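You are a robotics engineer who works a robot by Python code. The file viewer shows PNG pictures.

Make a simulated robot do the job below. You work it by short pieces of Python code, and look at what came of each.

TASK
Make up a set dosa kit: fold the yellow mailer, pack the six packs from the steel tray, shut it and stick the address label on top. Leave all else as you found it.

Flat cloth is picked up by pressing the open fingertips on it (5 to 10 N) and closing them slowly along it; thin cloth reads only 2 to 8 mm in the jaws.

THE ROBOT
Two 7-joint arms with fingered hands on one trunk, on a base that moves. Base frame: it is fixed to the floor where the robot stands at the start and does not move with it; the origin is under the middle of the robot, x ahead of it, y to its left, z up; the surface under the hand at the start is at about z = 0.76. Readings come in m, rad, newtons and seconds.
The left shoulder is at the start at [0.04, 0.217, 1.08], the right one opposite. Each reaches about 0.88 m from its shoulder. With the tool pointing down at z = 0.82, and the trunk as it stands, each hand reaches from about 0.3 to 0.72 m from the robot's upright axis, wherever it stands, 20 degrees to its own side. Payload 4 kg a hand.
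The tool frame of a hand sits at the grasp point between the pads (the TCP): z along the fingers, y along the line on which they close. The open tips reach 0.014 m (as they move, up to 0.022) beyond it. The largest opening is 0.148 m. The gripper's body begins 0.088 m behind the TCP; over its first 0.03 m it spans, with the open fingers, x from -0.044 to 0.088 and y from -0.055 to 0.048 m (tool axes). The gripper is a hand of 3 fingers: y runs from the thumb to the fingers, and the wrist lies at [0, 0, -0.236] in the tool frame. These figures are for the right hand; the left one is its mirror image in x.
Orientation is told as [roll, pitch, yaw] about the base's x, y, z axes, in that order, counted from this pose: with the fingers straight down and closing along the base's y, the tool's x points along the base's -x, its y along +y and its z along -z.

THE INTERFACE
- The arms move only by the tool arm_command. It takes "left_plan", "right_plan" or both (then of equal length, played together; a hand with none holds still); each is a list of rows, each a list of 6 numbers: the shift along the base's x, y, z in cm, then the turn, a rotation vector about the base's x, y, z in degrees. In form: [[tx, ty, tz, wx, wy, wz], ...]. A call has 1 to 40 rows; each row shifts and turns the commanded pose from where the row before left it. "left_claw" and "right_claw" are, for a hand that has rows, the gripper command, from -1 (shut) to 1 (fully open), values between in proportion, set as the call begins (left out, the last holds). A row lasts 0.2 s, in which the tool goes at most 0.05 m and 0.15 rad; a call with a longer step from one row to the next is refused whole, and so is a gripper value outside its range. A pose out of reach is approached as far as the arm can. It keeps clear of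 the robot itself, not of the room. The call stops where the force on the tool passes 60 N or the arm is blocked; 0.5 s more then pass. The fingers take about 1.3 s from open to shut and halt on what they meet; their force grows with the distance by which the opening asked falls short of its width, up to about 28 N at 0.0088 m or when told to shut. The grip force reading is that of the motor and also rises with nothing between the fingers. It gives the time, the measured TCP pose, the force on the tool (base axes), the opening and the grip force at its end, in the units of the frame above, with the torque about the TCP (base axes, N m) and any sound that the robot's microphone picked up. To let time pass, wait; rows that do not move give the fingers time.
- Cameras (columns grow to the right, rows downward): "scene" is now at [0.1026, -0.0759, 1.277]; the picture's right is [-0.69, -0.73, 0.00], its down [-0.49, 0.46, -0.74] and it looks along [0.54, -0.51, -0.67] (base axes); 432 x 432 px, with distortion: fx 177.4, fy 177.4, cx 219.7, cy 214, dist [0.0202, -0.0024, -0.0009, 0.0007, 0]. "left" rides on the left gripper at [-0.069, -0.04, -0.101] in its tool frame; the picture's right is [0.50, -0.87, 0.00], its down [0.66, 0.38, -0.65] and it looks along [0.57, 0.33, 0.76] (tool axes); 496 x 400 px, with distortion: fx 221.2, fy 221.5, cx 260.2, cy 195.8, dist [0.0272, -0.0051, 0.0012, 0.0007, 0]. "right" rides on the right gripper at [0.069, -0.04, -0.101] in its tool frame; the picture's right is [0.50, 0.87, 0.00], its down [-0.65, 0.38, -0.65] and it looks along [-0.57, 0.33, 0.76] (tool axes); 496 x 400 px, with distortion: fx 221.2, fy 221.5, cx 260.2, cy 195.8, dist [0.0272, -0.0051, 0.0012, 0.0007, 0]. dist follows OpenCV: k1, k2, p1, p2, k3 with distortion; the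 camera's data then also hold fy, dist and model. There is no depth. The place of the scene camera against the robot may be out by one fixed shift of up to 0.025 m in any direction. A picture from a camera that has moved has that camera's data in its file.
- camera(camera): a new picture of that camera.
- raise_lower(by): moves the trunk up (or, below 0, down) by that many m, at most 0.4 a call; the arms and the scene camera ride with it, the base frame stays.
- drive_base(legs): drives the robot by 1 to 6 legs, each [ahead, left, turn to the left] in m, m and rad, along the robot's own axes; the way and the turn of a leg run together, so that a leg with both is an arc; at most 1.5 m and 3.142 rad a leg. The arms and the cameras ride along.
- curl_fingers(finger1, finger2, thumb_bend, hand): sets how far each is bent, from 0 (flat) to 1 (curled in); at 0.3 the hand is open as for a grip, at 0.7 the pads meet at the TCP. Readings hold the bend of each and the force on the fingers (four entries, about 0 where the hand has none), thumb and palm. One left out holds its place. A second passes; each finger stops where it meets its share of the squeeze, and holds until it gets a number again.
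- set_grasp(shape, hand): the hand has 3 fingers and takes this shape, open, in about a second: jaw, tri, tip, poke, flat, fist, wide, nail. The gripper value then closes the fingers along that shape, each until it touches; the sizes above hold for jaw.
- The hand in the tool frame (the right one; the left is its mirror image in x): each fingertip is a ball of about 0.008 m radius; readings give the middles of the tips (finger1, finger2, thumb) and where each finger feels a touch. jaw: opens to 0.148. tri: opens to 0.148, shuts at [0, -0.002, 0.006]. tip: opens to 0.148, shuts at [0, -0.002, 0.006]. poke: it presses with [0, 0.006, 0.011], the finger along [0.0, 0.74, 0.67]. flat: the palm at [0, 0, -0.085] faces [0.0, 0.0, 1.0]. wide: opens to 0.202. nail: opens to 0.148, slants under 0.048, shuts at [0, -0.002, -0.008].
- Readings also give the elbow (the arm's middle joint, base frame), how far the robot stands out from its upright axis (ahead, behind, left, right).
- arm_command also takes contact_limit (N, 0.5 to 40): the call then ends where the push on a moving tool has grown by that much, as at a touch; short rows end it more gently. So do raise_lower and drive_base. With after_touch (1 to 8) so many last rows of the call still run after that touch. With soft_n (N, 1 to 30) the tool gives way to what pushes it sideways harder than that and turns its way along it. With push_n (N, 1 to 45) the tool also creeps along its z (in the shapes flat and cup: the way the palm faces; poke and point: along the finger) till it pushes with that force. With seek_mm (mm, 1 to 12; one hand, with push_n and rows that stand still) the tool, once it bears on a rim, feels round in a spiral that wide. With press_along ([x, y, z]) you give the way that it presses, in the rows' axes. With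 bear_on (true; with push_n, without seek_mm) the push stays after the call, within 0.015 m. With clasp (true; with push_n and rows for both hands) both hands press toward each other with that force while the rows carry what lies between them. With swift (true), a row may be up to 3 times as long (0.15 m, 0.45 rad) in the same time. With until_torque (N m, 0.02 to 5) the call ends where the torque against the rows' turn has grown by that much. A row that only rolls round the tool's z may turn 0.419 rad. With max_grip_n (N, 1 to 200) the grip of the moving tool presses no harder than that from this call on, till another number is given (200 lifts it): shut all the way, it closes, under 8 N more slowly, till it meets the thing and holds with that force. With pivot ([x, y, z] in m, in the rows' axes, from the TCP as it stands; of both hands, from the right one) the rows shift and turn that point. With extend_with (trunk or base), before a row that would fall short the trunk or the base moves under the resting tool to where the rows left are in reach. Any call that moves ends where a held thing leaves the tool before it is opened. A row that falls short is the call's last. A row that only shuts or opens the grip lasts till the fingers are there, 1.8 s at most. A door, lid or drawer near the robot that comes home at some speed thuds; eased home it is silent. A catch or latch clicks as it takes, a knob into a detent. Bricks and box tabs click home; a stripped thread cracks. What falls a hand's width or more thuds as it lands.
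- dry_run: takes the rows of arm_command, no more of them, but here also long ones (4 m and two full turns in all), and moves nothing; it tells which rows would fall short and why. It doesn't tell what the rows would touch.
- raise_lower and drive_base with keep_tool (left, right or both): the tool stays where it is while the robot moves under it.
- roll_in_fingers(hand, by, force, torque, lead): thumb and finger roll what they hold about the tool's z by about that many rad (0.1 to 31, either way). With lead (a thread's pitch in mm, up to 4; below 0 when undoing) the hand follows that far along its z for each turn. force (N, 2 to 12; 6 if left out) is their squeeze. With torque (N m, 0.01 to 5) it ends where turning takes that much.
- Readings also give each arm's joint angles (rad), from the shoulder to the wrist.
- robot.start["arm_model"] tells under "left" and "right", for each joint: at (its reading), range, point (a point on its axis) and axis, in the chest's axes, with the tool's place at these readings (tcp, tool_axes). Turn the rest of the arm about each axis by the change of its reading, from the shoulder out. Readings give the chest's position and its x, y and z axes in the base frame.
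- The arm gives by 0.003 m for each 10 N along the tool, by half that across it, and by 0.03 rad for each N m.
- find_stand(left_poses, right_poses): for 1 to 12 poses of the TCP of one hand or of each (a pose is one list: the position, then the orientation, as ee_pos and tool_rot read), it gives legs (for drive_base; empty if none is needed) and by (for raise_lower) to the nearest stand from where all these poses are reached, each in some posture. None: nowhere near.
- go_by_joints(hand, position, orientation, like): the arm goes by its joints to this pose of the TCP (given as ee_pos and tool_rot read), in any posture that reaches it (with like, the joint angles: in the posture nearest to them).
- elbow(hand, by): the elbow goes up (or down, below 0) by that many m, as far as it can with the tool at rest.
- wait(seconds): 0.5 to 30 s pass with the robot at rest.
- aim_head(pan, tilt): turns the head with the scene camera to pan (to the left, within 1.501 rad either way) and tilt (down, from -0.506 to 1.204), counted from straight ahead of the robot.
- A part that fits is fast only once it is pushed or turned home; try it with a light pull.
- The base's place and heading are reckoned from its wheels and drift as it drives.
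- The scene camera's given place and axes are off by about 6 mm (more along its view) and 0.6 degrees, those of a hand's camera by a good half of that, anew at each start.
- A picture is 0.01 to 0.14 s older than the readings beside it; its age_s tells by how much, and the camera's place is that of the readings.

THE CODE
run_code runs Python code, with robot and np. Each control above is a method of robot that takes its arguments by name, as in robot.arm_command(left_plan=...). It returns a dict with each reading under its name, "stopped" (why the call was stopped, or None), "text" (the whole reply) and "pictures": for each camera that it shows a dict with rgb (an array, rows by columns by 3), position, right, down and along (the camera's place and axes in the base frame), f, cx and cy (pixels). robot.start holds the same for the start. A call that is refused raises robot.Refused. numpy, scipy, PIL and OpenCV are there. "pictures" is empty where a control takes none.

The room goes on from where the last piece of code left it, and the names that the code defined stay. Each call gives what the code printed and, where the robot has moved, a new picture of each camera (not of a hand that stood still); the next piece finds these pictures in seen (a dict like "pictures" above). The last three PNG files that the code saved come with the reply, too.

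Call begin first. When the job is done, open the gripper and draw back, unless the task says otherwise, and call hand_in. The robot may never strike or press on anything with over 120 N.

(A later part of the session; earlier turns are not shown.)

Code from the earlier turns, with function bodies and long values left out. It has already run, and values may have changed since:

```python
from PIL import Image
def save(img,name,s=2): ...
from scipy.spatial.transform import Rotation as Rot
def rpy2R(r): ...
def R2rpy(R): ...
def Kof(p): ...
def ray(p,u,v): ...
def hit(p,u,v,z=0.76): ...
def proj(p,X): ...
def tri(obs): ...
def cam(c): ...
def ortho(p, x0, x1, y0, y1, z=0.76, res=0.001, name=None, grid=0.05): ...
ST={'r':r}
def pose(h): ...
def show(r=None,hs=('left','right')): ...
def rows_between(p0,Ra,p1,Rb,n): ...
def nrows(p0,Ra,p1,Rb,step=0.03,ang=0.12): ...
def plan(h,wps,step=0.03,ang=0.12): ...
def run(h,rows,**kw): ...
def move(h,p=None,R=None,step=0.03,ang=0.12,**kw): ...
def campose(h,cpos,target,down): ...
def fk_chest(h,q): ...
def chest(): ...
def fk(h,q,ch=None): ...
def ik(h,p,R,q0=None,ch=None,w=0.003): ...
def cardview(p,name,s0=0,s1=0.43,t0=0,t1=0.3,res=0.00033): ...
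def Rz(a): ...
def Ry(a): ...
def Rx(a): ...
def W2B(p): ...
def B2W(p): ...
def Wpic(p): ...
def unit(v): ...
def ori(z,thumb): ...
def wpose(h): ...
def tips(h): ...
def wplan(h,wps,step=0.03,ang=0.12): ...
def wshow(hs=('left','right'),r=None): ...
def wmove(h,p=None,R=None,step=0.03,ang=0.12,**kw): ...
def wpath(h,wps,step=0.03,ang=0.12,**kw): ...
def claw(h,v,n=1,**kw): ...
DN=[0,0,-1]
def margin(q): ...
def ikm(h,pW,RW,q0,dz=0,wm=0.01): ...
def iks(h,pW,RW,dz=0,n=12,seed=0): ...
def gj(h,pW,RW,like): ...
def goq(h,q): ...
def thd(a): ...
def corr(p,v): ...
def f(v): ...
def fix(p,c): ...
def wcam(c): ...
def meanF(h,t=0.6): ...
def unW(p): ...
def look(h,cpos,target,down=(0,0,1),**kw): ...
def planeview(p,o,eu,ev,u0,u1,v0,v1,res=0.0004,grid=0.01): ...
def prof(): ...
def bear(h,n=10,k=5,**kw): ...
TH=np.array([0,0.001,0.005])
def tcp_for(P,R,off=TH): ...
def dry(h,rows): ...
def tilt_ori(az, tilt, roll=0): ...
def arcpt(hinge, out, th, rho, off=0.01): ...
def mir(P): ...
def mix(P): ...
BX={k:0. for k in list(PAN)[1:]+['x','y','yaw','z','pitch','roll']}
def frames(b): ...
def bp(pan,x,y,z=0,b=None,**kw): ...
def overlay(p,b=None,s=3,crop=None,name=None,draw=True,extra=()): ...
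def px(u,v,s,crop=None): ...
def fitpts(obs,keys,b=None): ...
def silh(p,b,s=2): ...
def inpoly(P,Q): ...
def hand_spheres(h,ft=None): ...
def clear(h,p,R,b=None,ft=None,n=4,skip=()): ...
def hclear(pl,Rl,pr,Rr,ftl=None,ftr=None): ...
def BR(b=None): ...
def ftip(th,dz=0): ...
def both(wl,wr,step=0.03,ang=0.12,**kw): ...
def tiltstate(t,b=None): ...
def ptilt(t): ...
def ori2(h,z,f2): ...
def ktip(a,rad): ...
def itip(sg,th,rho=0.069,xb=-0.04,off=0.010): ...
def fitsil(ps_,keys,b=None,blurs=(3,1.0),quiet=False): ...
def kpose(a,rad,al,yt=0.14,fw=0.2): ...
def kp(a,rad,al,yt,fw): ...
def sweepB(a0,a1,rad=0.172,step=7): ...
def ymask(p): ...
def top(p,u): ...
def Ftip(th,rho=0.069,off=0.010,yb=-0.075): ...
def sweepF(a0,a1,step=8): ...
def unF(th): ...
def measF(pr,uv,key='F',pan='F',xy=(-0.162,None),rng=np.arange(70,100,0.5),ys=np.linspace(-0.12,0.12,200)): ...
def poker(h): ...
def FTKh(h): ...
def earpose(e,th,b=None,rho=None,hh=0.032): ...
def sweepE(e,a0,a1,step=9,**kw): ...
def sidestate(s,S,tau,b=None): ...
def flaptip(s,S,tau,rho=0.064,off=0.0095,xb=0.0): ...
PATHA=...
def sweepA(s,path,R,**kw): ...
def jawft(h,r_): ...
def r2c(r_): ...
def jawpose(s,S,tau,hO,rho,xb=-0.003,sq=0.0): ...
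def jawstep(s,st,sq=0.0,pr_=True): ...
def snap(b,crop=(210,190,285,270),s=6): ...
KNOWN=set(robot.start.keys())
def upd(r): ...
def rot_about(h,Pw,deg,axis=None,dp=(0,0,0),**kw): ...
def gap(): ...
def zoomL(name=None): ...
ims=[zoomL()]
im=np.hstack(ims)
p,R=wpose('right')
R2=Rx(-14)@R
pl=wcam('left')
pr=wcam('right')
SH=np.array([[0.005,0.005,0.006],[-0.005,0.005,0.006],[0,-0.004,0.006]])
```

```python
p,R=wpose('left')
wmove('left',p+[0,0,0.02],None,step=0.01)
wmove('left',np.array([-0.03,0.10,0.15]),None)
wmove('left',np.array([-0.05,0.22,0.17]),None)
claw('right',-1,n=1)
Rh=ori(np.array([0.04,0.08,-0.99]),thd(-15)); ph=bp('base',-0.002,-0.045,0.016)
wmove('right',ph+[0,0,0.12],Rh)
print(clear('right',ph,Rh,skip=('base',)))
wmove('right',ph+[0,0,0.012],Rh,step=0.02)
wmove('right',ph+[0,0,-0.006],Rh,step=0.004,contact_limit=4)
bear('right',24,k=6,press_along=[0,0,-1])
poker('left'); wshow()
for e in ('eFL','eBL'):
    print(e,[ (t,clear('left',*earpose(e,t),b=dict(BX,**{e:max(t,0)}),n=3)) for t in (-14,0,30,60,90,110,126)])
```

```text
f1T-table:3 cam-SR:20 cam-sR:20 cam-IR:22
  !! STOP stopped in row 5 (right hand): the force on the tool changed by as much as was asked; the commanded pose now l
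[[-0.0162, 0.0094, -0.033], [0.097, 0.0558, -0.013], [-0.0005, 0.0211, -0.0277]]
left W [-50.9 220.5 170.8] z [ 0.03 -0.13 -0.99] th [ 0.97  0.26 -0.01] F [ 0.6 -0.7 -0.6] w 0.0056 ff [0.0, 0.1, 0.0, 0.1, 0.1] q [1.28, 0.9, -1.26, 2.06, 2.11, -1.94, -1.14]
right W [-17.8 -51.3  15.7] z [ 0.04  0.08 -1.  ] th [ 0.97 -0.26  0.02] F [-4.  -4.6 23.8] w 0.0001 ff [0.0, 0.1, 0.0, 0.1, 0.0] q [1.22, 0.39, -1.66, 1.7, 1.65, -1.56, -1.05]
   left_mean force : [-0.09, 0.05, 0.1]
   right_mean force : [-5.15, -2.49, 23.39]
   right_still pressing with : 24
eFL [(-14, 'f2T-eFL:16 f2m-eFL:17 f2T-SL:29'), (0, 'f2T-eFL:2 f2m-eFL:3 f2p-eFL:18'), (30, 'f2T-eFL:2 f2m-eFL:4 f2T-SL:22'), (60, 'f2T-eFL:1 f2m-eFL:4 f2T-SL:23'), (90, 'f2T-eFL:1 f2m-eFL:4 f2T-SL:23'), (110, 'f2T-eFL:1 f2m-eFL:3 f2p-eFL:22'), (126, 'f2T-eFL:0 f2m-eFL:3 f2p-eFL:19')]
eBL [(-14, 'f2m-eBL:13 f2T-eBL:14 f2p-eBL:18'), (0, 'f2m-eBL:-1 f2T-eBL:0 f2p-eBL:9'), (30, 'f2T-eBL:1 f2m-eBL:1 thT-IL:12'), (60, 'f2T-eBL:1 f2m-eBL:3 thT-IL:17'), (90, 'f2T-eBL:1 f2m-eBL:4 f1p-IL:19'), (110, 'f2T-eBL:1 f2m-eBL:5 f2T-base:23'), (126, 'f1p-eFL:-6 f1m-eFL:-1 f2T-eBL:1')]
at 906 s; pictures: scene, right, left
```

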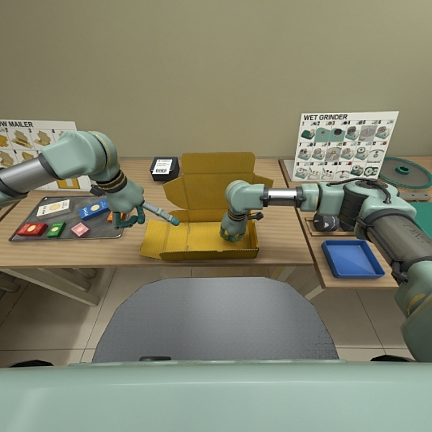

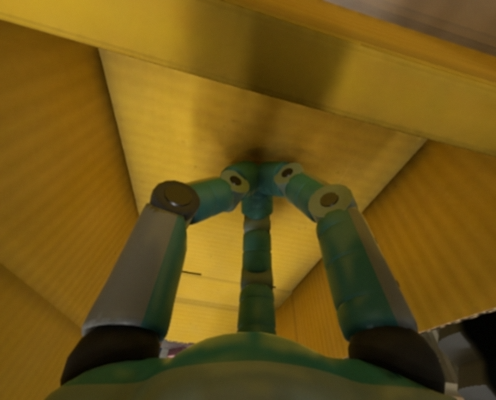

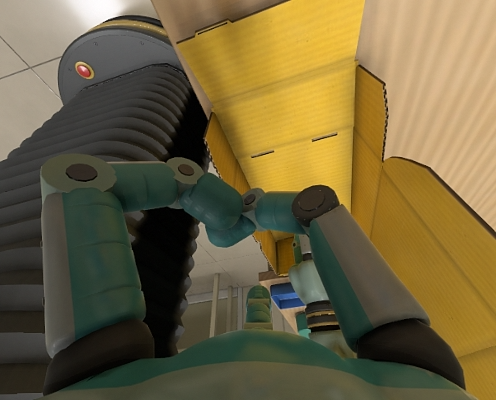

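```python
pl=wcam('left'); overlay(pl,s=3,name='a.png'); 
for e in ('eFL','eBL'):
    for t in (-14,45,90,126):
        p_,R_=earpose(e,t); print(e,t,(p_*1000).round(),R_[:,2].round(2),(-R_[:,1]).round(2))
```

```text
eFL -14 [-199.  261.   31.] [-0.07  0.1  -0.99] [0.4  0.92 0.06]
eFL 45 [-125.  265.   33.] [-0.05  0.11 -0.99] [0.55 0.83 0.06]
eFL 90 [-84. 235.  33.] [-0.03  0.11 -0.99] [0.69 0.72 0.06]
eFL 126 [-59. 198.  34.] [-0.01  0.12 -0.99] [0.8  0.59 0.06]
eBL -14 [118. 287.  34.] [ 0.15  0.11 -0.98] [0.96 0.24 0.17]
eBL 45 [ 39. 280.  34.] [ 0.19  0.12 -0.97] [0.88 0.42 0.22]
eBL 90 [ -4. 241.  30.] [ 0.23  0.12 -0.97] [0.77 0.59 0.25]
eBL 126 [-31. 194.  24.] [ 0.2   0.11 -0.97] [0.62 0.75 0.22]
at 906 s; pictures: a.png
```

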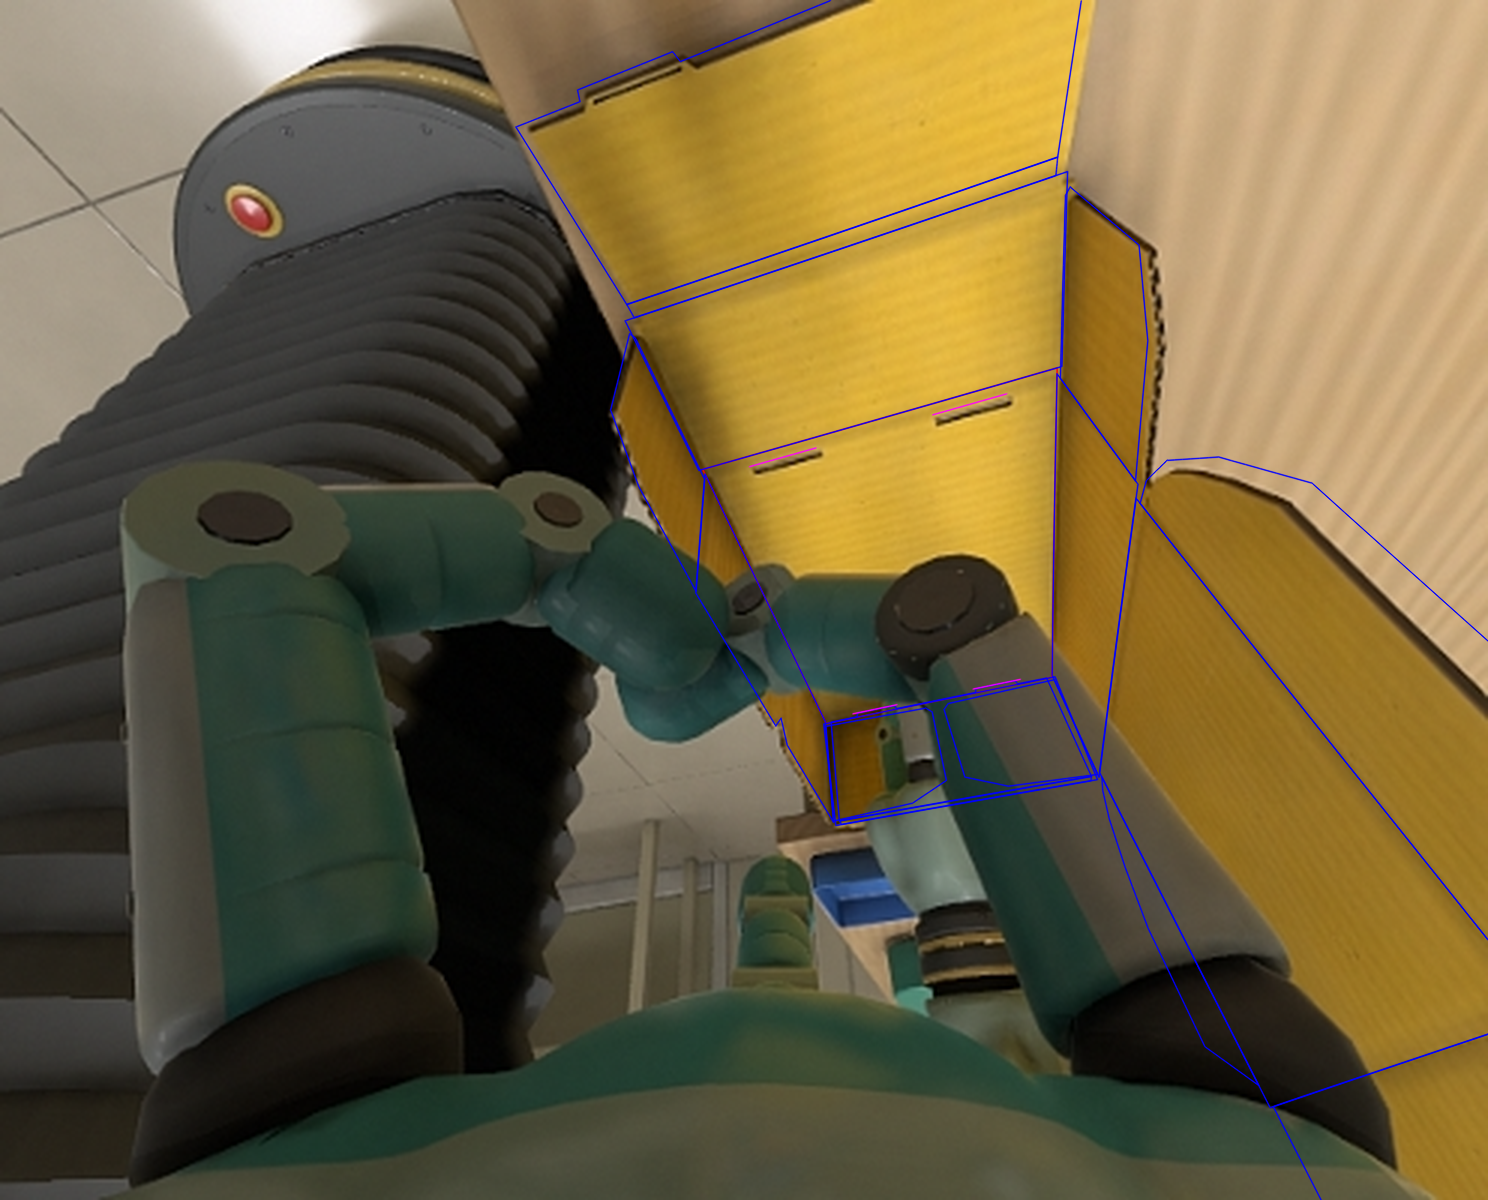

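```python
BX.update(B=86,wL=10,y=-0.0075)
p0,R0=earpose('eFL',-14)
wpath('left',[(p0+[0,0.0,0.11],R0),(p0+[0,0,0.03],R0)],step=0.03)
wmove('left',p0,R0,step=0.01,contact_limit=4)
print(tips('left')*1000)
a=-14
for a1 in (30,90,126):
    sweepE('eFL',a,a1); a=a1
    print(a1,meanF('left',0.5).round(1),ST['r']['left_finger forces'])
sweepE('eFL',126,78,step=12)
BX['eFL']=92
pl=wcam('left'); overlay(pl,s=2.5,name='a.png'); Image.fromarray(snap(BX,crop=(130,190,280,270),s=6)).save('c.png'); wshow()
```

```text
!! left hand out of reach, approached as far as the arm can : row 16 (row 16: joint 4 at its end (1 is at the shoulder); short by 0.011 m and 0.122 rad)
[[-214.59009414  255.20573339   61.56729954]
 [-131.1239113   170.04001061   27.6940655 ]
 [-204.34666707  238.7026729    56.12568247]]
30 [ 0.3 -0.1 -0.2] [0.0, 0.1, 0.0, 0.1, 0.1, 0.0]
90 [0.  0.1 0.6] [0.1, 0.0, 0.1, 0.0, 0.1, 0.0]
  !! left hand out of reach, approached as far as the arm can : row 1 (row 1: joint 6, 7 at its end (1 is at the shoulder); short by 0.01 m and 0.052 rad)
126 [ 0.1 -0.2  0.1] [0.0, 0.0, 0.0, 0.1, 0.0, 0.1]
  !! left hand out of reach, approached as far as the arm can : row 1 (row 1: joint 6, 7 at its end (1 is at the shoulder); short by 0.006 m and 0.035 rad)
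left W [-80.4 228.3  36. ] z [-0.03  0.12 -0.99] th [0.7  0.71 0.06] F [-0.7 -0.1 -0.7] w 0.0051 ff [0.1, 0.1, 0.0, 0.1, 0.0] q [0.48, 0.56, -0.55, 2.03, 2.08, -2.83, -3.02]
right W [-17.6 -51.3  15.7] z [-0.07  0.04 -1.  ] th [-0.78  0.61  0.08] F [-5.1 -3.3 22.8] w 0.0001 ff [0.0, 0.0, 0.1, 0.0, 0.0] q [1.22, 0.39, -1.66, 1.7, 1.65, -1.56, -1.05]
   left hand out of reach, approached as far as the arm can : row 1 (row 1: joint 6, 7 at its end (1 is at the shoulder); short by 0.006 m and 0.035 rad)
   right_still pressing with : 24
   left joints allow a turn about the tool's z of : [0.0, -6.283]
at 922 s; pictures: scene, left, a.png, c.png
```

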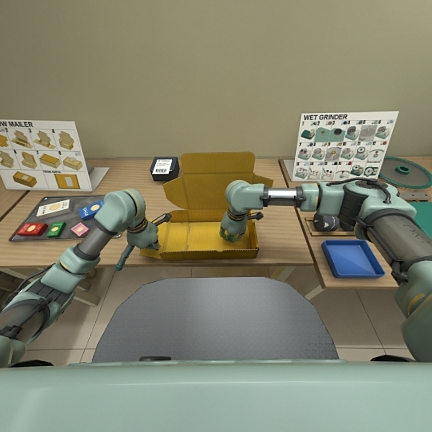

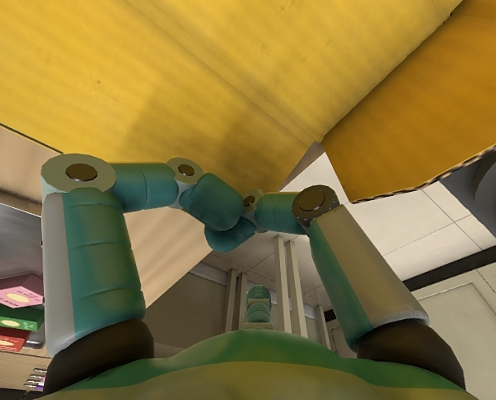

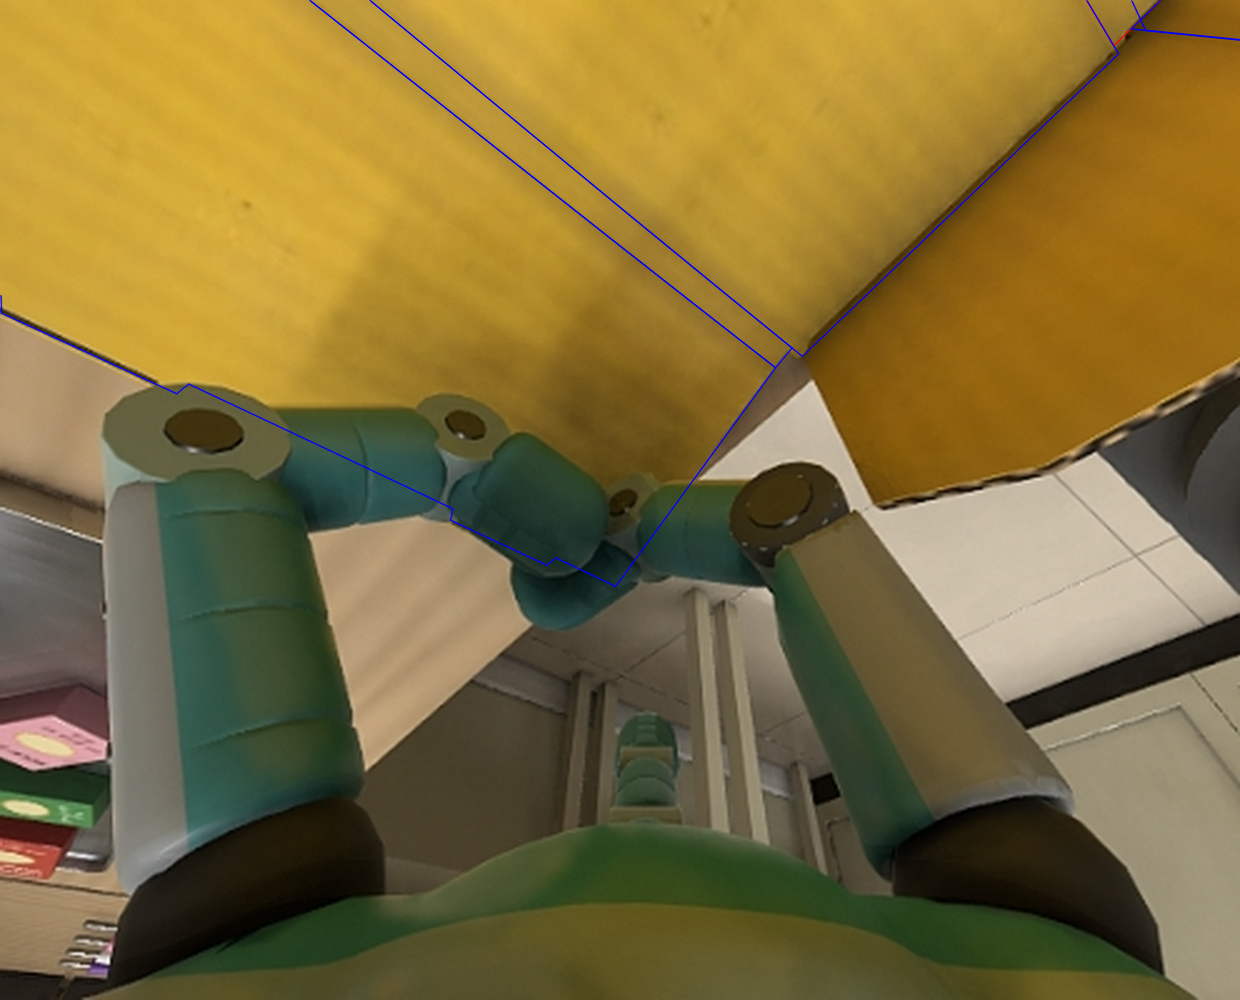

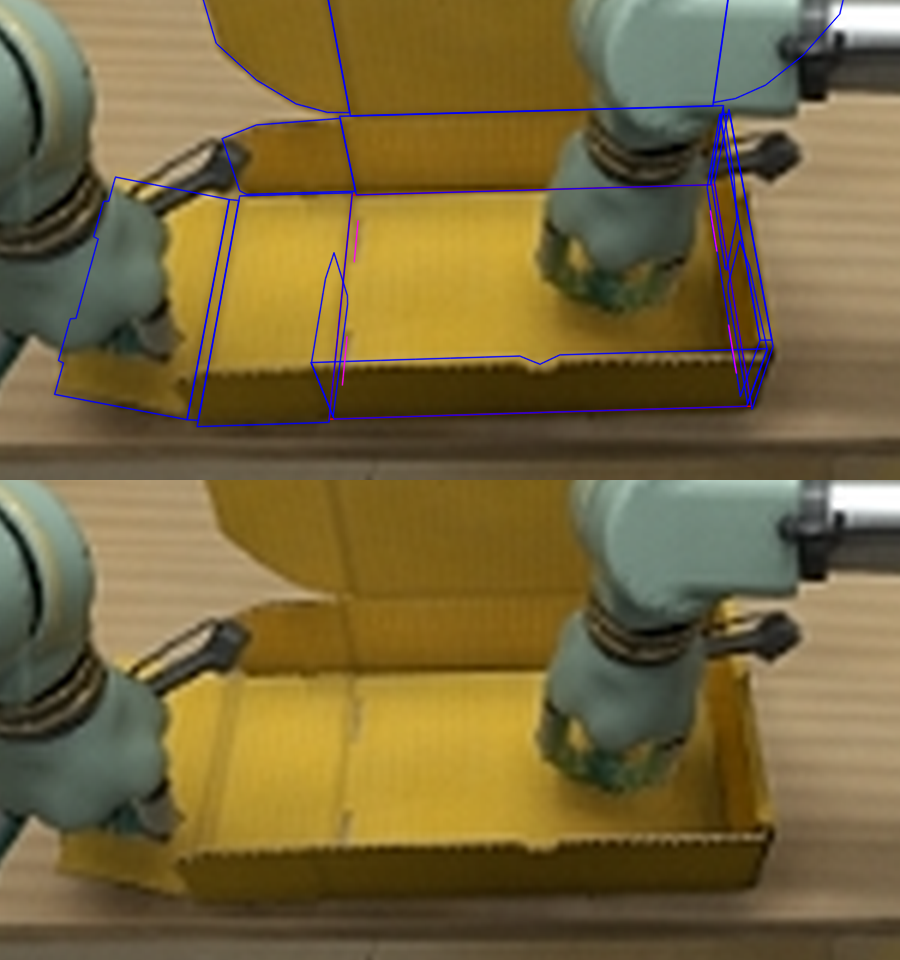

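```python
import types
used={}
for n,f in list(globals().items()):
    if isinstance(f,types.FunctionType) and f.__globals__ is globals():
        def names(c):
            s=set(c.co_names)
            for k in c.co_consts:
                if isinstance(k,types.CodeType): s|=names(k)
            return s
        for g in names(f.__code__):
            if g in globals() and not isinstance(globals()[g],(types.FunctionType,types.ModuleType,type)): used.setdefault(g,[]).append(n)
print({k:v[:4] for k,v in used.items()})
```

```text
{'R0': ['rpy2R', 'R2rpy'], 'robot': ['cam', 'run', 'wshow', 'claw'], 'ST': ['upd', 'pose', 'show', 'chest'], 'KNOWN': ['upd'], 'r_': ['rows_between', 'ik', 'ikm'], 'CAM': ['campose'], 'AM': ['fk_chest', 'ik'], 'x': ['ik', 'ikm', 'fitpts'], 'A': ['cardview'], 'u': ['cardview'], 'up': ['cardview'], 'WF': ['W2B', 'B2W', 'Wpic', 'wpose'], 'RG': ['margin', 'ikm'], 'MID': ['ikm', 'iks'], 'HALF': ['ikm', 'iks'], 'PAN': ['f', 'frames', 'overlay', 'silh'], 'BX': ['f', 'bp', 'overlay', 'fitpts'], 'V': ['fix'], 'IDX': ['fix'], 'DN': ['tilt_ori'], 'EDGE': ['tiltstate', 'ptilt'], 'F2': ['kpose'], 'Rf': ['sweepF'], 'Ri': ['unF'], 'FTK': ['FTKh']}
at 922 s; pictures: none, as the robot has not moved
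```

```python
R0=np.diag([-1.,1,-1])
def rpy2R(r): return Rot.from_euler('xyz',r).as_matrix()@np.diag([-1.,1,-1])
def R2rpy(R): return Rot.from_matrix(R@np.diag([-1.,1,-1])).as_euler('xyz')
BX['eFL']=0
wshow(); print(tips('left')*1000); print(clear('left',*wpose('left'),n=6))
pl=wcam('left'); overlay(pl,s=2.5,name='a.png')
```

```text
left W [-80.4 228.3  36. ] z [ 0.  0. -1.] th [-0.36 -0.93 -0.  ] F [-0.7 -0.1 -0.7] w 0.0051 ff [0.1, 0.1, 0.0, 0.1, 0.0] q [0.48, 0.56, -0.55, 2.03, 2.08, -2.83, -3.02]
right W [-17.6 -51.3  15.7] z [ 0.04  0.08 -1.  ] th [ 0.97 -0.26  0.02] F [-5.1 -3.3 22.8] w 0.0001 ff [0.0, 0.0, 0.1, 0.0, 0.0] q [1.22, 0.39, -1.66, 1.7, 1.65, -1.56, -1.05]
   left hand out of reach, approached as far as the arm can : row 1 (row 1: joint 6, 7 at its end (1 is at the shoulder); short by 0.006 m and 0.035 rad)
   right_still pressing with : 24
   left joints allow a turn about the tool's z of : [0.0, -6.283]
[[ -62.06255544  231.25206436   69.07892119]
 [-151.33505093  314.90525953   49.08480991]
 [ -73.36938321  247.65197463   65.90266726]]
thp-eFL:8 thm-eFL:14 thT-IL:29 thm-IL:32 f1T-IL:39 f1m-IL:40
at 922 s; pictures: a.png
```

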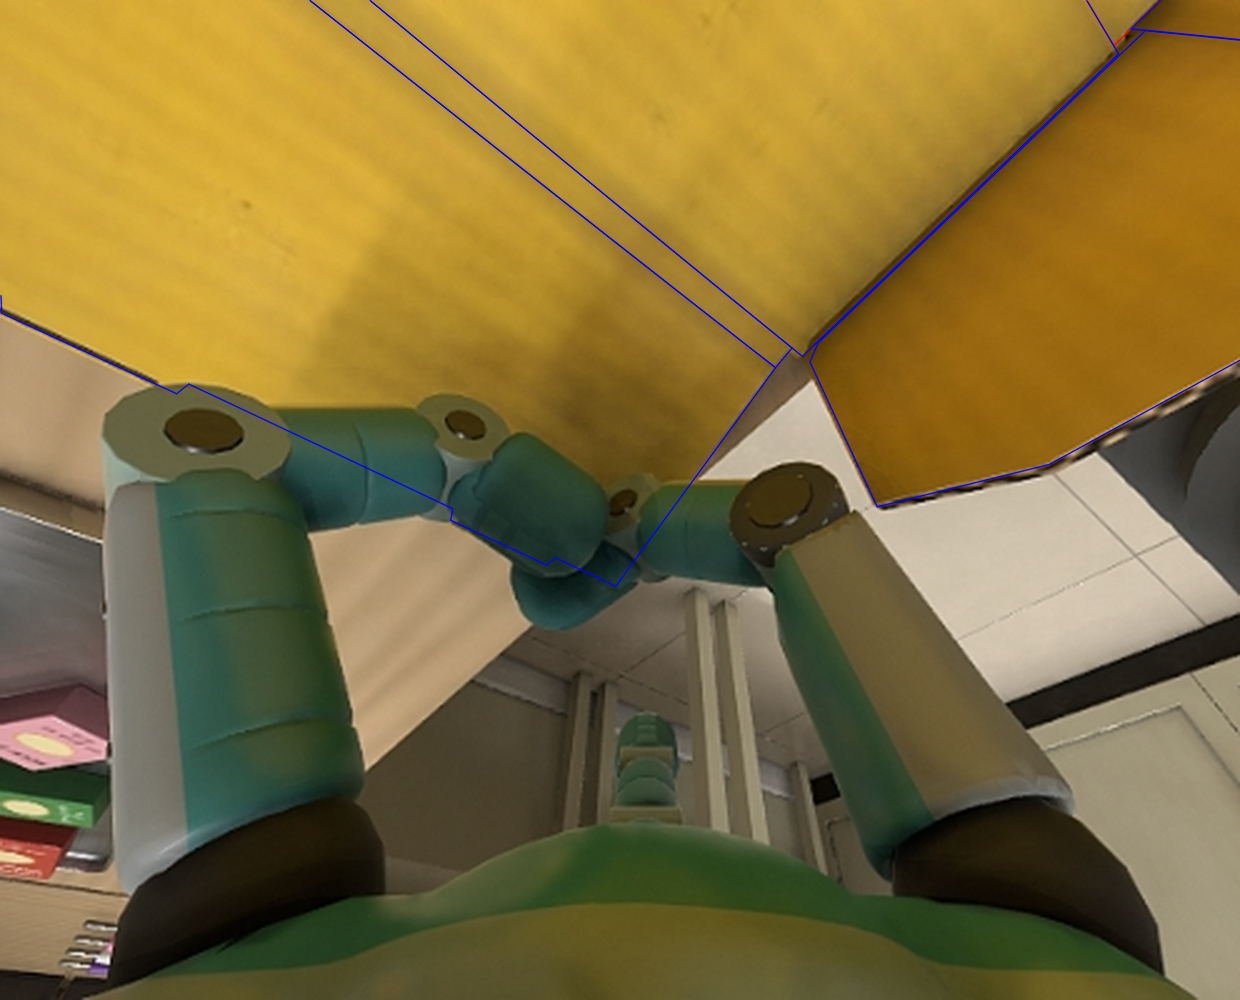

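```python
p,R=wpose('left')
wmove('left',p+[0.004,0.008,0.05],None,step=0.02)
wmove('left',np.array([-0.07,0.25,0.15]),None)
for az in (-60,-10,30):
    wmove('left',None,ori(DN,thd(az)))
wshow(('left',))
pa,Ra=earpose('eFL',-14)
rows=wplan('left',[(pa+[0,0,0.11],Ra),(pa,Ra)]+[earpose('eFL',t) for t in (15,45,75,100,126)],step=0.045,ang=0.14); dry('left',rows)
```

```text
left W [-68.7 251.2 151.6] z [ 0. -0. -1.] th [ 0.87  0.5  -0.  ] F [ 0.5 -0.2 -0.5] w 0.0051 ff [0.1, 0.1, 0.0, 0.1, 0.1] q [1.2, 0.92, -1.24, 2.1, 2.12, -2.1, -0.78]
   right_still pressing with : 24
   left joints allow a turn about the tool's z of : [2.618, -4.014]
13 every row is in reach
at 930 s; pictures: scene, left
```

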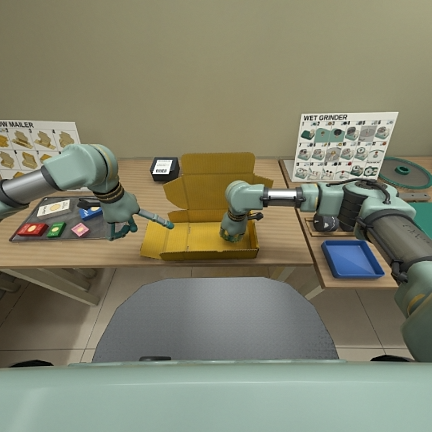

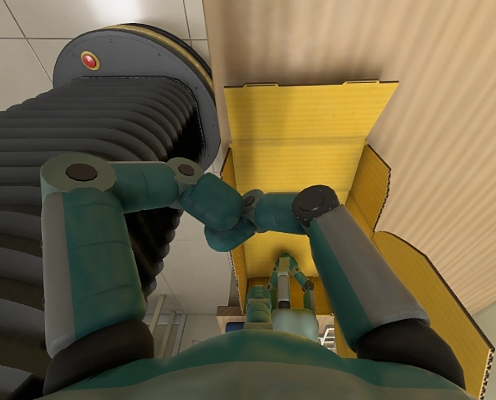

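```python
def go1():
    pa,Ra=earpose('eFL',-14)
    wpath('left',[(pa+[0,0.0,0.11],Ra),(pa+[0,0,0.03],Ra)],step=0.03)
    wmove('left',pa,Ra,step=0.01,contact_limit=4)
    print(tips('left')*1000)
    a=-14
    for a1 in (30,90,126):
        sweepE('eFL',a,a1); a=a1
        print(a1,meanF('left',0.5).round(1),ST['r']['left_finger forces'])
    sweepE('eFL',126,78,step=12)
go1()
BX['eFL']=92
pl=wcam('left'); overlay(pl,s=2.5,name='a.png'); Image.fromarray(snap(BX,crop=(130,190,280,270),s=6)).save('c.png'); wshow()
```

```text
[[-216.49920864  255.83645234   64.53824556]
 [-132.84577282  170.90333053   30.5431357 ]
 [-206.22062363  239.365092     59.0669588 ]]
30 [-0.6  0.7 -0.3] [0.1, 0.9, 0.0, 0.0, 0.0, 0.0]
90 [-0.1  0.8 -0.2] [0.0, 0.8, 0.0, 0.0, 0.1, 0.1]
126 [0.7 0.3 0.2] [0.1, 0.5, 0.0, 0.1, 0.0, 0.0]
left W [-92.5 242.2  32.8] z [-0.04  0.11 -0.99] th [0.65 0.76 0.06] F [-0.5  0.3  0.6] w 0.0052 ff [0.0, 0.0, 0.0, 0.1, 0.0] q [1.03, 0.83, -1.42, 2.04, 1.78, -1.99, -0.44]
right W [-17.4 -51.1  15.7] z [ 0.05  0.09 -1.  ] th [ 0.97 -0.26  0.02] F [-3.6 -2.9 23.4] w 0.0001 ff [0.0, 0.1, 0.0, 0.0, 0.0] q [1.22, 0.39, -1.66, 1.7, 1.64, -1.56, -1.05]
   right_still pressing with : 24
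   left joints allow a turn about the tool's z of : [2.618, -3.491]
at 944 s; pictures: scene, left, a.png, c.png
```

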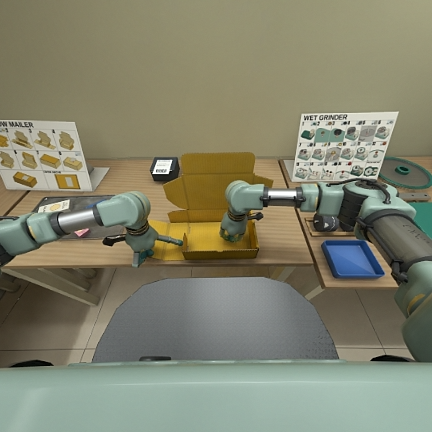

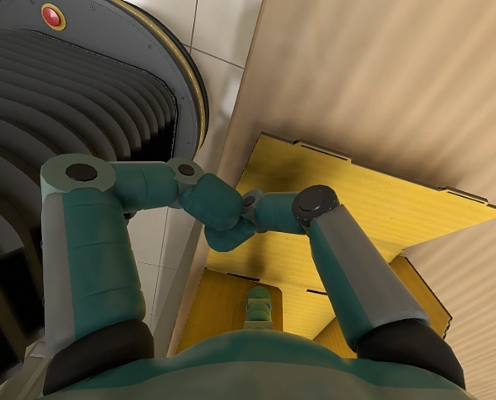

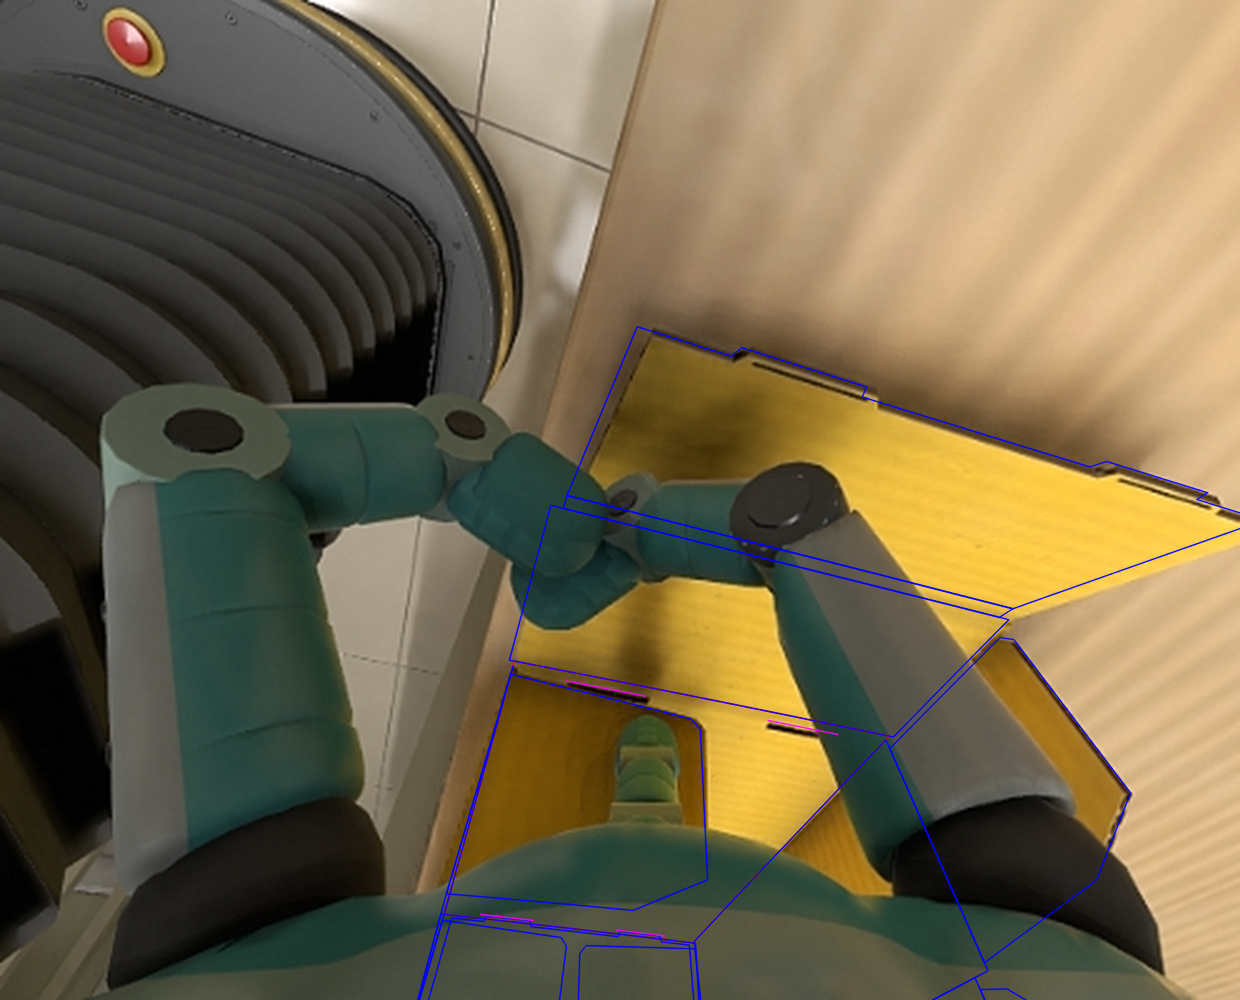

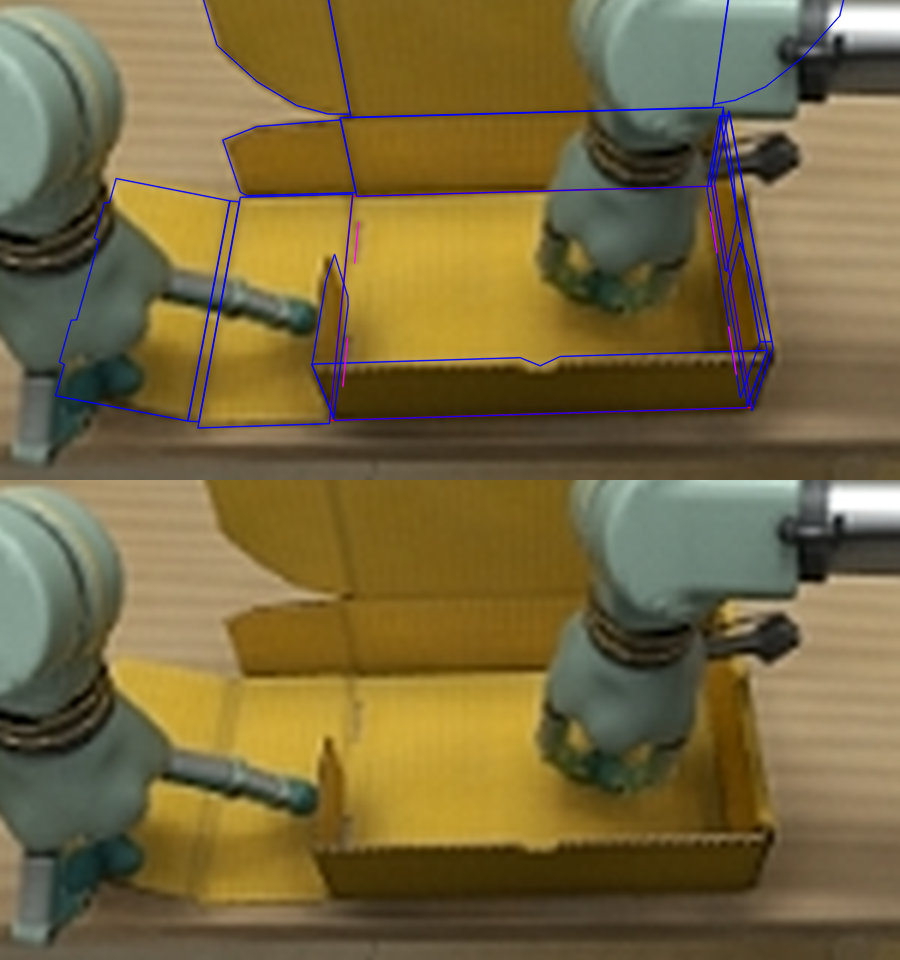

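```python
from scipy.spatial.transform import Slerp
def interp_path(h,wps,n=6):
    p,R=wpose(h); out=[]
    for q,Q in wps:
        q=p if q is None else np.array(q,float); Q=R if Q is None else Q
        sl=Slerp([0,1],Rot.from_matrix(np.stack([R,Q])))
        for t in np.linspace(0,1,n+1)[1:]: out.append((p+(q-p)*t,sl(t).as_matrix()))
        p,R=q,Q
    return out
def chk(h,wps,n=4,b=None,ft=None,k=2,skip=()):
    for q,Q in interp_path(h,wps,n): print((q*1000).round(),clear(h,q,Q,b=b,ft=ft,n=k,skip=skip))
pa,Ra=earpose('eBL',-14); p,R=wpose('left')
WP=[(p+[0,0.03,0.035],R),(np.array([0.0,0.335,0.075]),Ra),(pa+[0.004,0.045,0.035],Ra),(pa,Ra)]
chk('left',WP)
dry('left',wplan('left',WP+[earpose('eBL',t) for t in (15,45,75,100,126)],step=0.045,ang=0.14))
print([ (t,clear('left',*earpose('eBL',t),b=dict(BX,eBL=max(t,0)),n=3)) for t in (0,30,60,90,110,126)])
```

```text
[-93. 250.  42.] f2T-eFL:19 f2m-eFL:22
[-93. 257.  50.] f2T-eFL:27 f2m-eFL:29
[-93. 265.  59.] f2T-eFL:35 f2m-eFL:37
[-93. 272.  68.] f2T-eFL:42 f2m-eFL:44
[-69. 288.  70.] thT-IL:52 thm-IL:52
[-46. 304.  71.] thT-IL:54 thm-IL:56
[-23. 319.  73.] f2T-IL:53 f2m-IL:57
[  0. 335.  75.] f2T-IL:45 f2m-IL:49
[ 31. 334.  73.] f2T-IL:44 f2m-IL:48
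[ 61. 333.  72.] f2T-eBL:34 f2m-eBL:37
[ 92. 332.  70.] f2T-eBL:15 f2m-eBL:20
[123. 331.  68.] f2T-eBL:25 f2m-eBL:28
[122. 320.  60.] f2T-eBL:19 f2m-eBL:19
[121. 308.  51.] f2m-eBL:14 f2T-eBL:16
[120. 297.  42.] f2m-eBL:13 f2T-eBL:15
[119. 286.  33.] f2m-eBL:12 f2T-eBL:15
18 every row is in reach
[(0, 'f2m-eBL:-2 f2T-eBL:0 f2p-eBL:9'), (30, 'f2m-eBL:0 f2T-eBL:1 f2p-eBL:12'), (60, 'f2T-eBL:1 f2m-eBL:2 f2p-eBL:18'), (90, 'f2T-eBL:1 f2m-eBL:3 f1p-IL:21'), (110, 'f2T-eBL:1 f2m-eBL:4 f2m-eFL:10'), (126, 'f2T-eBL:1 f2m-eBL:5 f2p-eFL:9')]
at 944 s; pictures: scene
```

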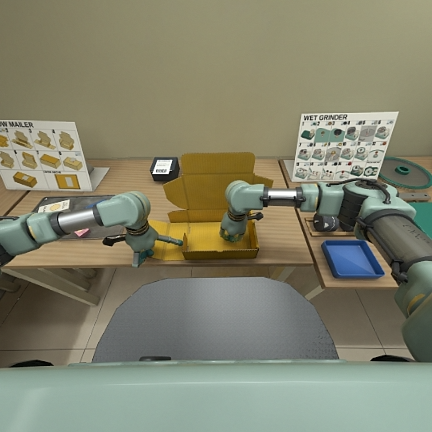

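```python
def go2():
    wpath('left',WP[:3],step=0.025)
    wmove('left',*WP[3],step=0.01,contact_limit=4)
    print(tips('left')*1000)
    a=-14
    for a1 in (30,90,127):
        sweepE('eBL',a,a1); a=a1
        print(a1,meanF('left',0.5).round(1),ST['r']['left_finger forces'])
    sweepE('eBL',127,76,step=12)
go2()
BX['eBL']=92
pl=wcam('left'); overlay(pl,s=2.5,name='a.png'); Image.fromarray(snap(BX,crop=(130,140,280,270),s=5)).save('c.png'); wshow()
```

```text
[[102.06353271 293.87104861  66.84145139]
 [ 89.63456491 175.25450665  31.91271345]
 [ 95.89905344 275.74976231  60.47684785]]
30 [ 0.9  0.2 -0.2] [0.0, 1.1, 0.0, 0.1, 0.1, 0.1]
90 [0.2 0.5 0.3] [0.0, 0.6, 0.0, 0.0, 0.1, 0.0]
127 [-0.8  0.8  0.2] [0.0, 0.6, 0.0, 0.0, 0.0, 0.0]
left W [  9.4 254.1  32. ] z [ 0.22  0.12 -0.97] th [0.81 0.54 0.24] F [-0.8 -0.7 -0.5] w 0.0051 ff [0.0, 0.0, 0.0, 0.0, 0.1] q [0.93, 0.77, -1.23, 1.86, 1.47, -1.9, -0.94]
right W [-17.9 -52.1  15.7] z [ 0.05  0.09 -1.  ] th [ 0.97 -0.26  0.02] F [-2.6 -2.4 23. ] w 0.0001 ff [0.0, 0.1, 0.1, 0.0, 0.0] q [1.22, 0.39, -1.66, 1.7, 1.64, -1.56, -1.05]
   right_still pressing with : 24
   left joints allow a turn about the tool's z of : [2.094, -3.84]
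at 961 s; pictures: scene, left, a.png, c.png
```

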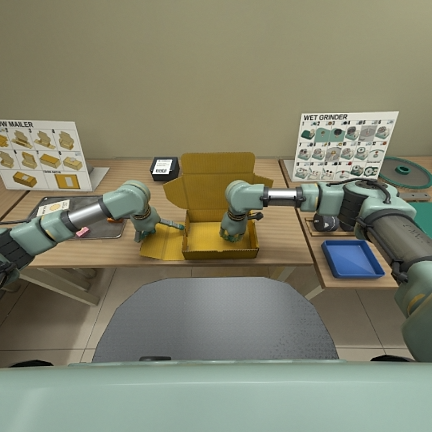

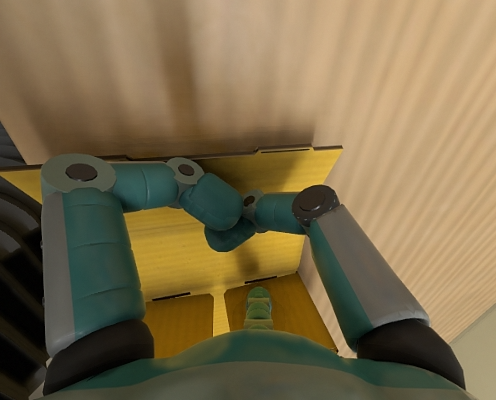

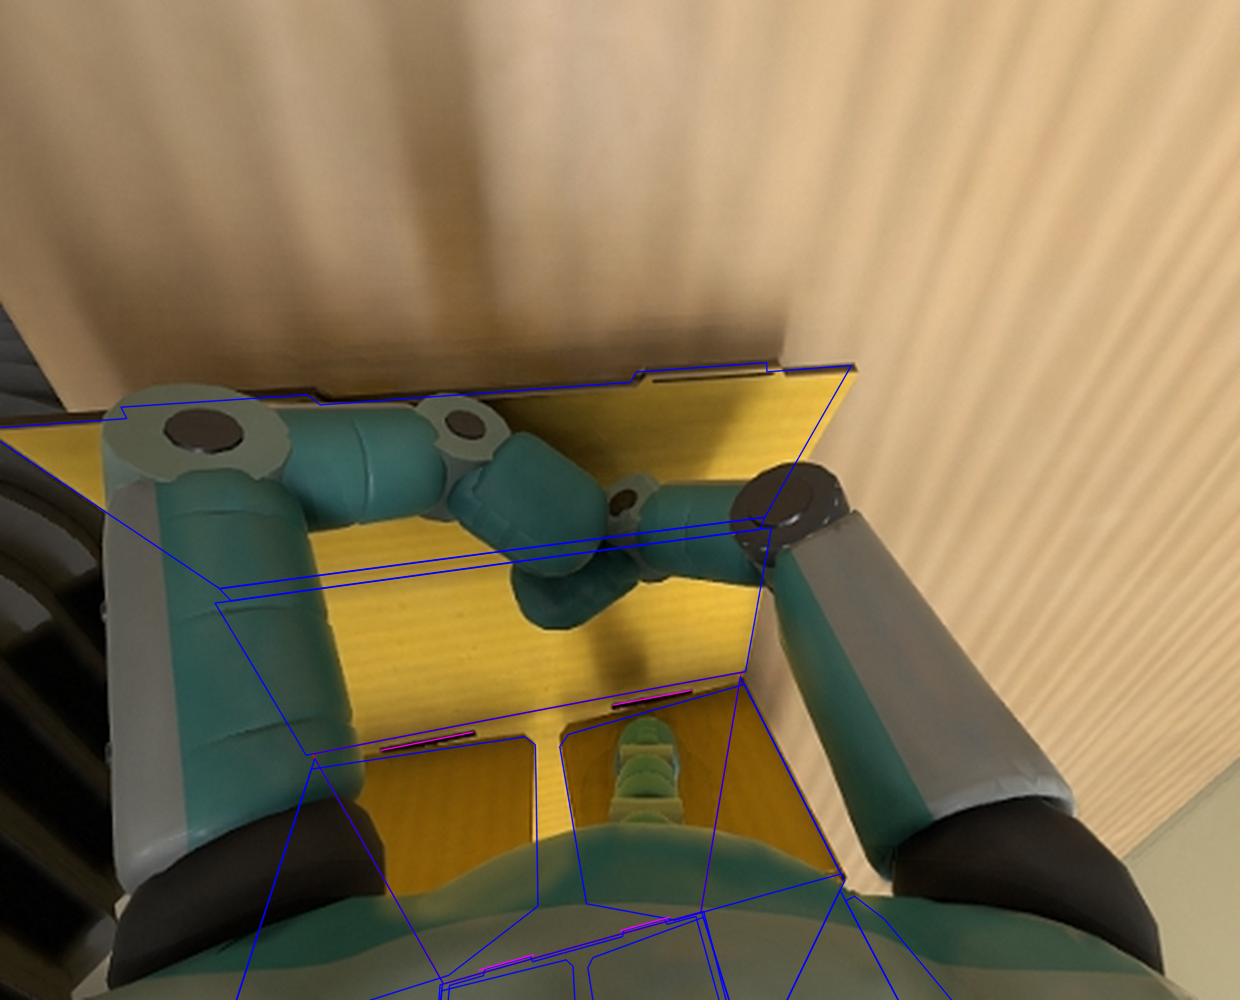

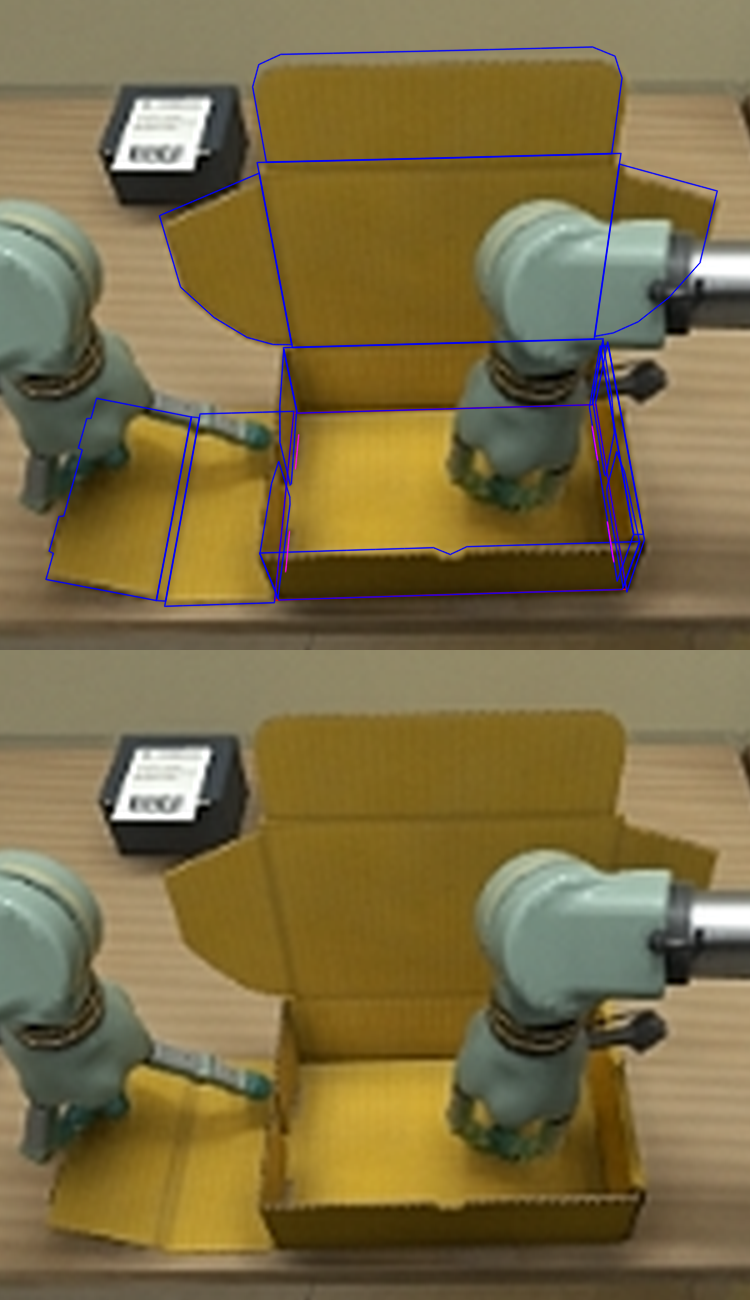

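```python
BX.update(eBL=89,eFL=91,lid=-5,B=87,F=87)
p,R=wpose('left')
wpath('left',[(p+[0,0.03,0.04],None),(np.array([-0.02,0.30,0.13]),None)])
upd(robot.set_grasp(hand='left',shape='poke')); upd(robot.wait(seconds=1)); print(ST['r']['left_fingertips'],TH)
RL=Rz(BX['yaw'])@tilt_ori(-90,22)
t0=flaptip('L',0,16); p_h=tcp_for(t0,RL)
WP=[(p_h+[0,0.04,0.09],RL),(p_h+[0,0.035,0.004],RL),(p_h,RL)]
chk('left',WP,n=3)
dry('left',wplan('left',WP+[(tcp_for(flaptip('L',S,tau),RL),RL) for S,tau in PATHA[1:12]],step=0.045,ang=0.14))
for S,tau in PATHA[:12]:
    print(S,tau,clear('left',tcp_for(flaptip('L',S,tau),RL),RL,b=sidestate('L',S,max(tau,26)),n=3))
ROLL=[(91,48,22),(91,60,20),(90,72,17),(90,85,13),(90,98,8),(90,110,3),(89,122,-3),(89,135,-10)]
def rollpose(S,tau,tl):
    Rr=Rz(BX['yaw'])@tilt_ori(-90,tl); return tcp_for(flaptip('L',S,tau),Rr),Rr
for S,tau,tl in ROLL:
    print(S,tau,clear('left',*rollpose(S,tau,tl),b=sidestate('L',S,tau),n=3),hclear(*rollpose(S,tau,tl),*wpose('right')))
```

```text
[[-0.0162, 0.0094, -0.033], [0.0173, 0.0104, -0.0324], [0.0005, 0.0002, 0.0061]] [0.    0.001 0.005]
[-21. 304. 121.] f2p-wL:75 thT-IL:76
[-23. 308. 113.] thT-IL:70 thm-IL:76
[-25. 313. 105.] thT-IL:64 thm-IL:71
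[-25. 311.  76.] thT-IL:40 thm-IL:47
[-25. 309.  47.] thT-IL:25 thm-IL:32
[-25. 308.  19.] thT-table:5 f2m-IL:27
[-25. 296.  17.] thT-table:4 f2m-IL:18
[-25. 284.  16.] thT-table:2 f2m-IL:10
[-25. 273.  15.] thT-table:1 f2T-IL:4
23 every row is in reach
0 16 thT-table:1 f2T-IL:4 f1T-IL:5
8 24 thm-IL:3 thT-IL:4 f1T-IL:13
16 32 thT-IL:2 thm-IL:3 f1T-IL:15
24 40 thT-IL:1 thm-IL:5 f2T-IL:16
33 44 thT-IL:1 thm-IL:6 f2m-IL:18
42 45 thT-IL:1 thm-IL:7 f2p-wL:17
51 45 thT-IL:1 thm-IL:7 f2p-wL:20
60 45 thT-IL:0 thm-IL:7 f2T-IL:25
69 45 thT-IL:0 thm-IL:7 f1T-IL:28
78 45 thT-IL:0 thm-IL:7 f2T-IL:30
86 46 thT-IL:0 thm-IL:7 f2p-lid:31
90 50 thT-IL:0 thm-IL:7 f2p-lid:30
91 48 thT-IL:0 thm-IL:7 f2p-lid:30 (78, 'thT', 'palm')
91 60 thT-IL:0 thm-IL:6 f2p-lid:29 (68, 'thT', 'palm')
90 72 thT-IL:-1 thm-IL:5 f2p-lid:27 (63, 'f1m', 'palm')
90 85 thT-IL:-1 thm-IL:4 f2p-lid:25 (50, 'f1m', 'palm')
90 98 thT-IL:-1 thm-IL:3 f2p-lid:22 (41, 'f1m', 'palm')
90 110 thT-IL:-1 thm-IL:2 f2p-lid:20 (32, 'wrist', 'wrist')
89 122 thT-IL:-1 thm-IL:2 f2p-lid:18 (7, 'wrist', 'wrist')
89 135 thT-IL:-1 thm-IL:1 f2p-lid:15 (-21, 'wrist', 'wrist')
at 965 s; pictures: scene, left
```

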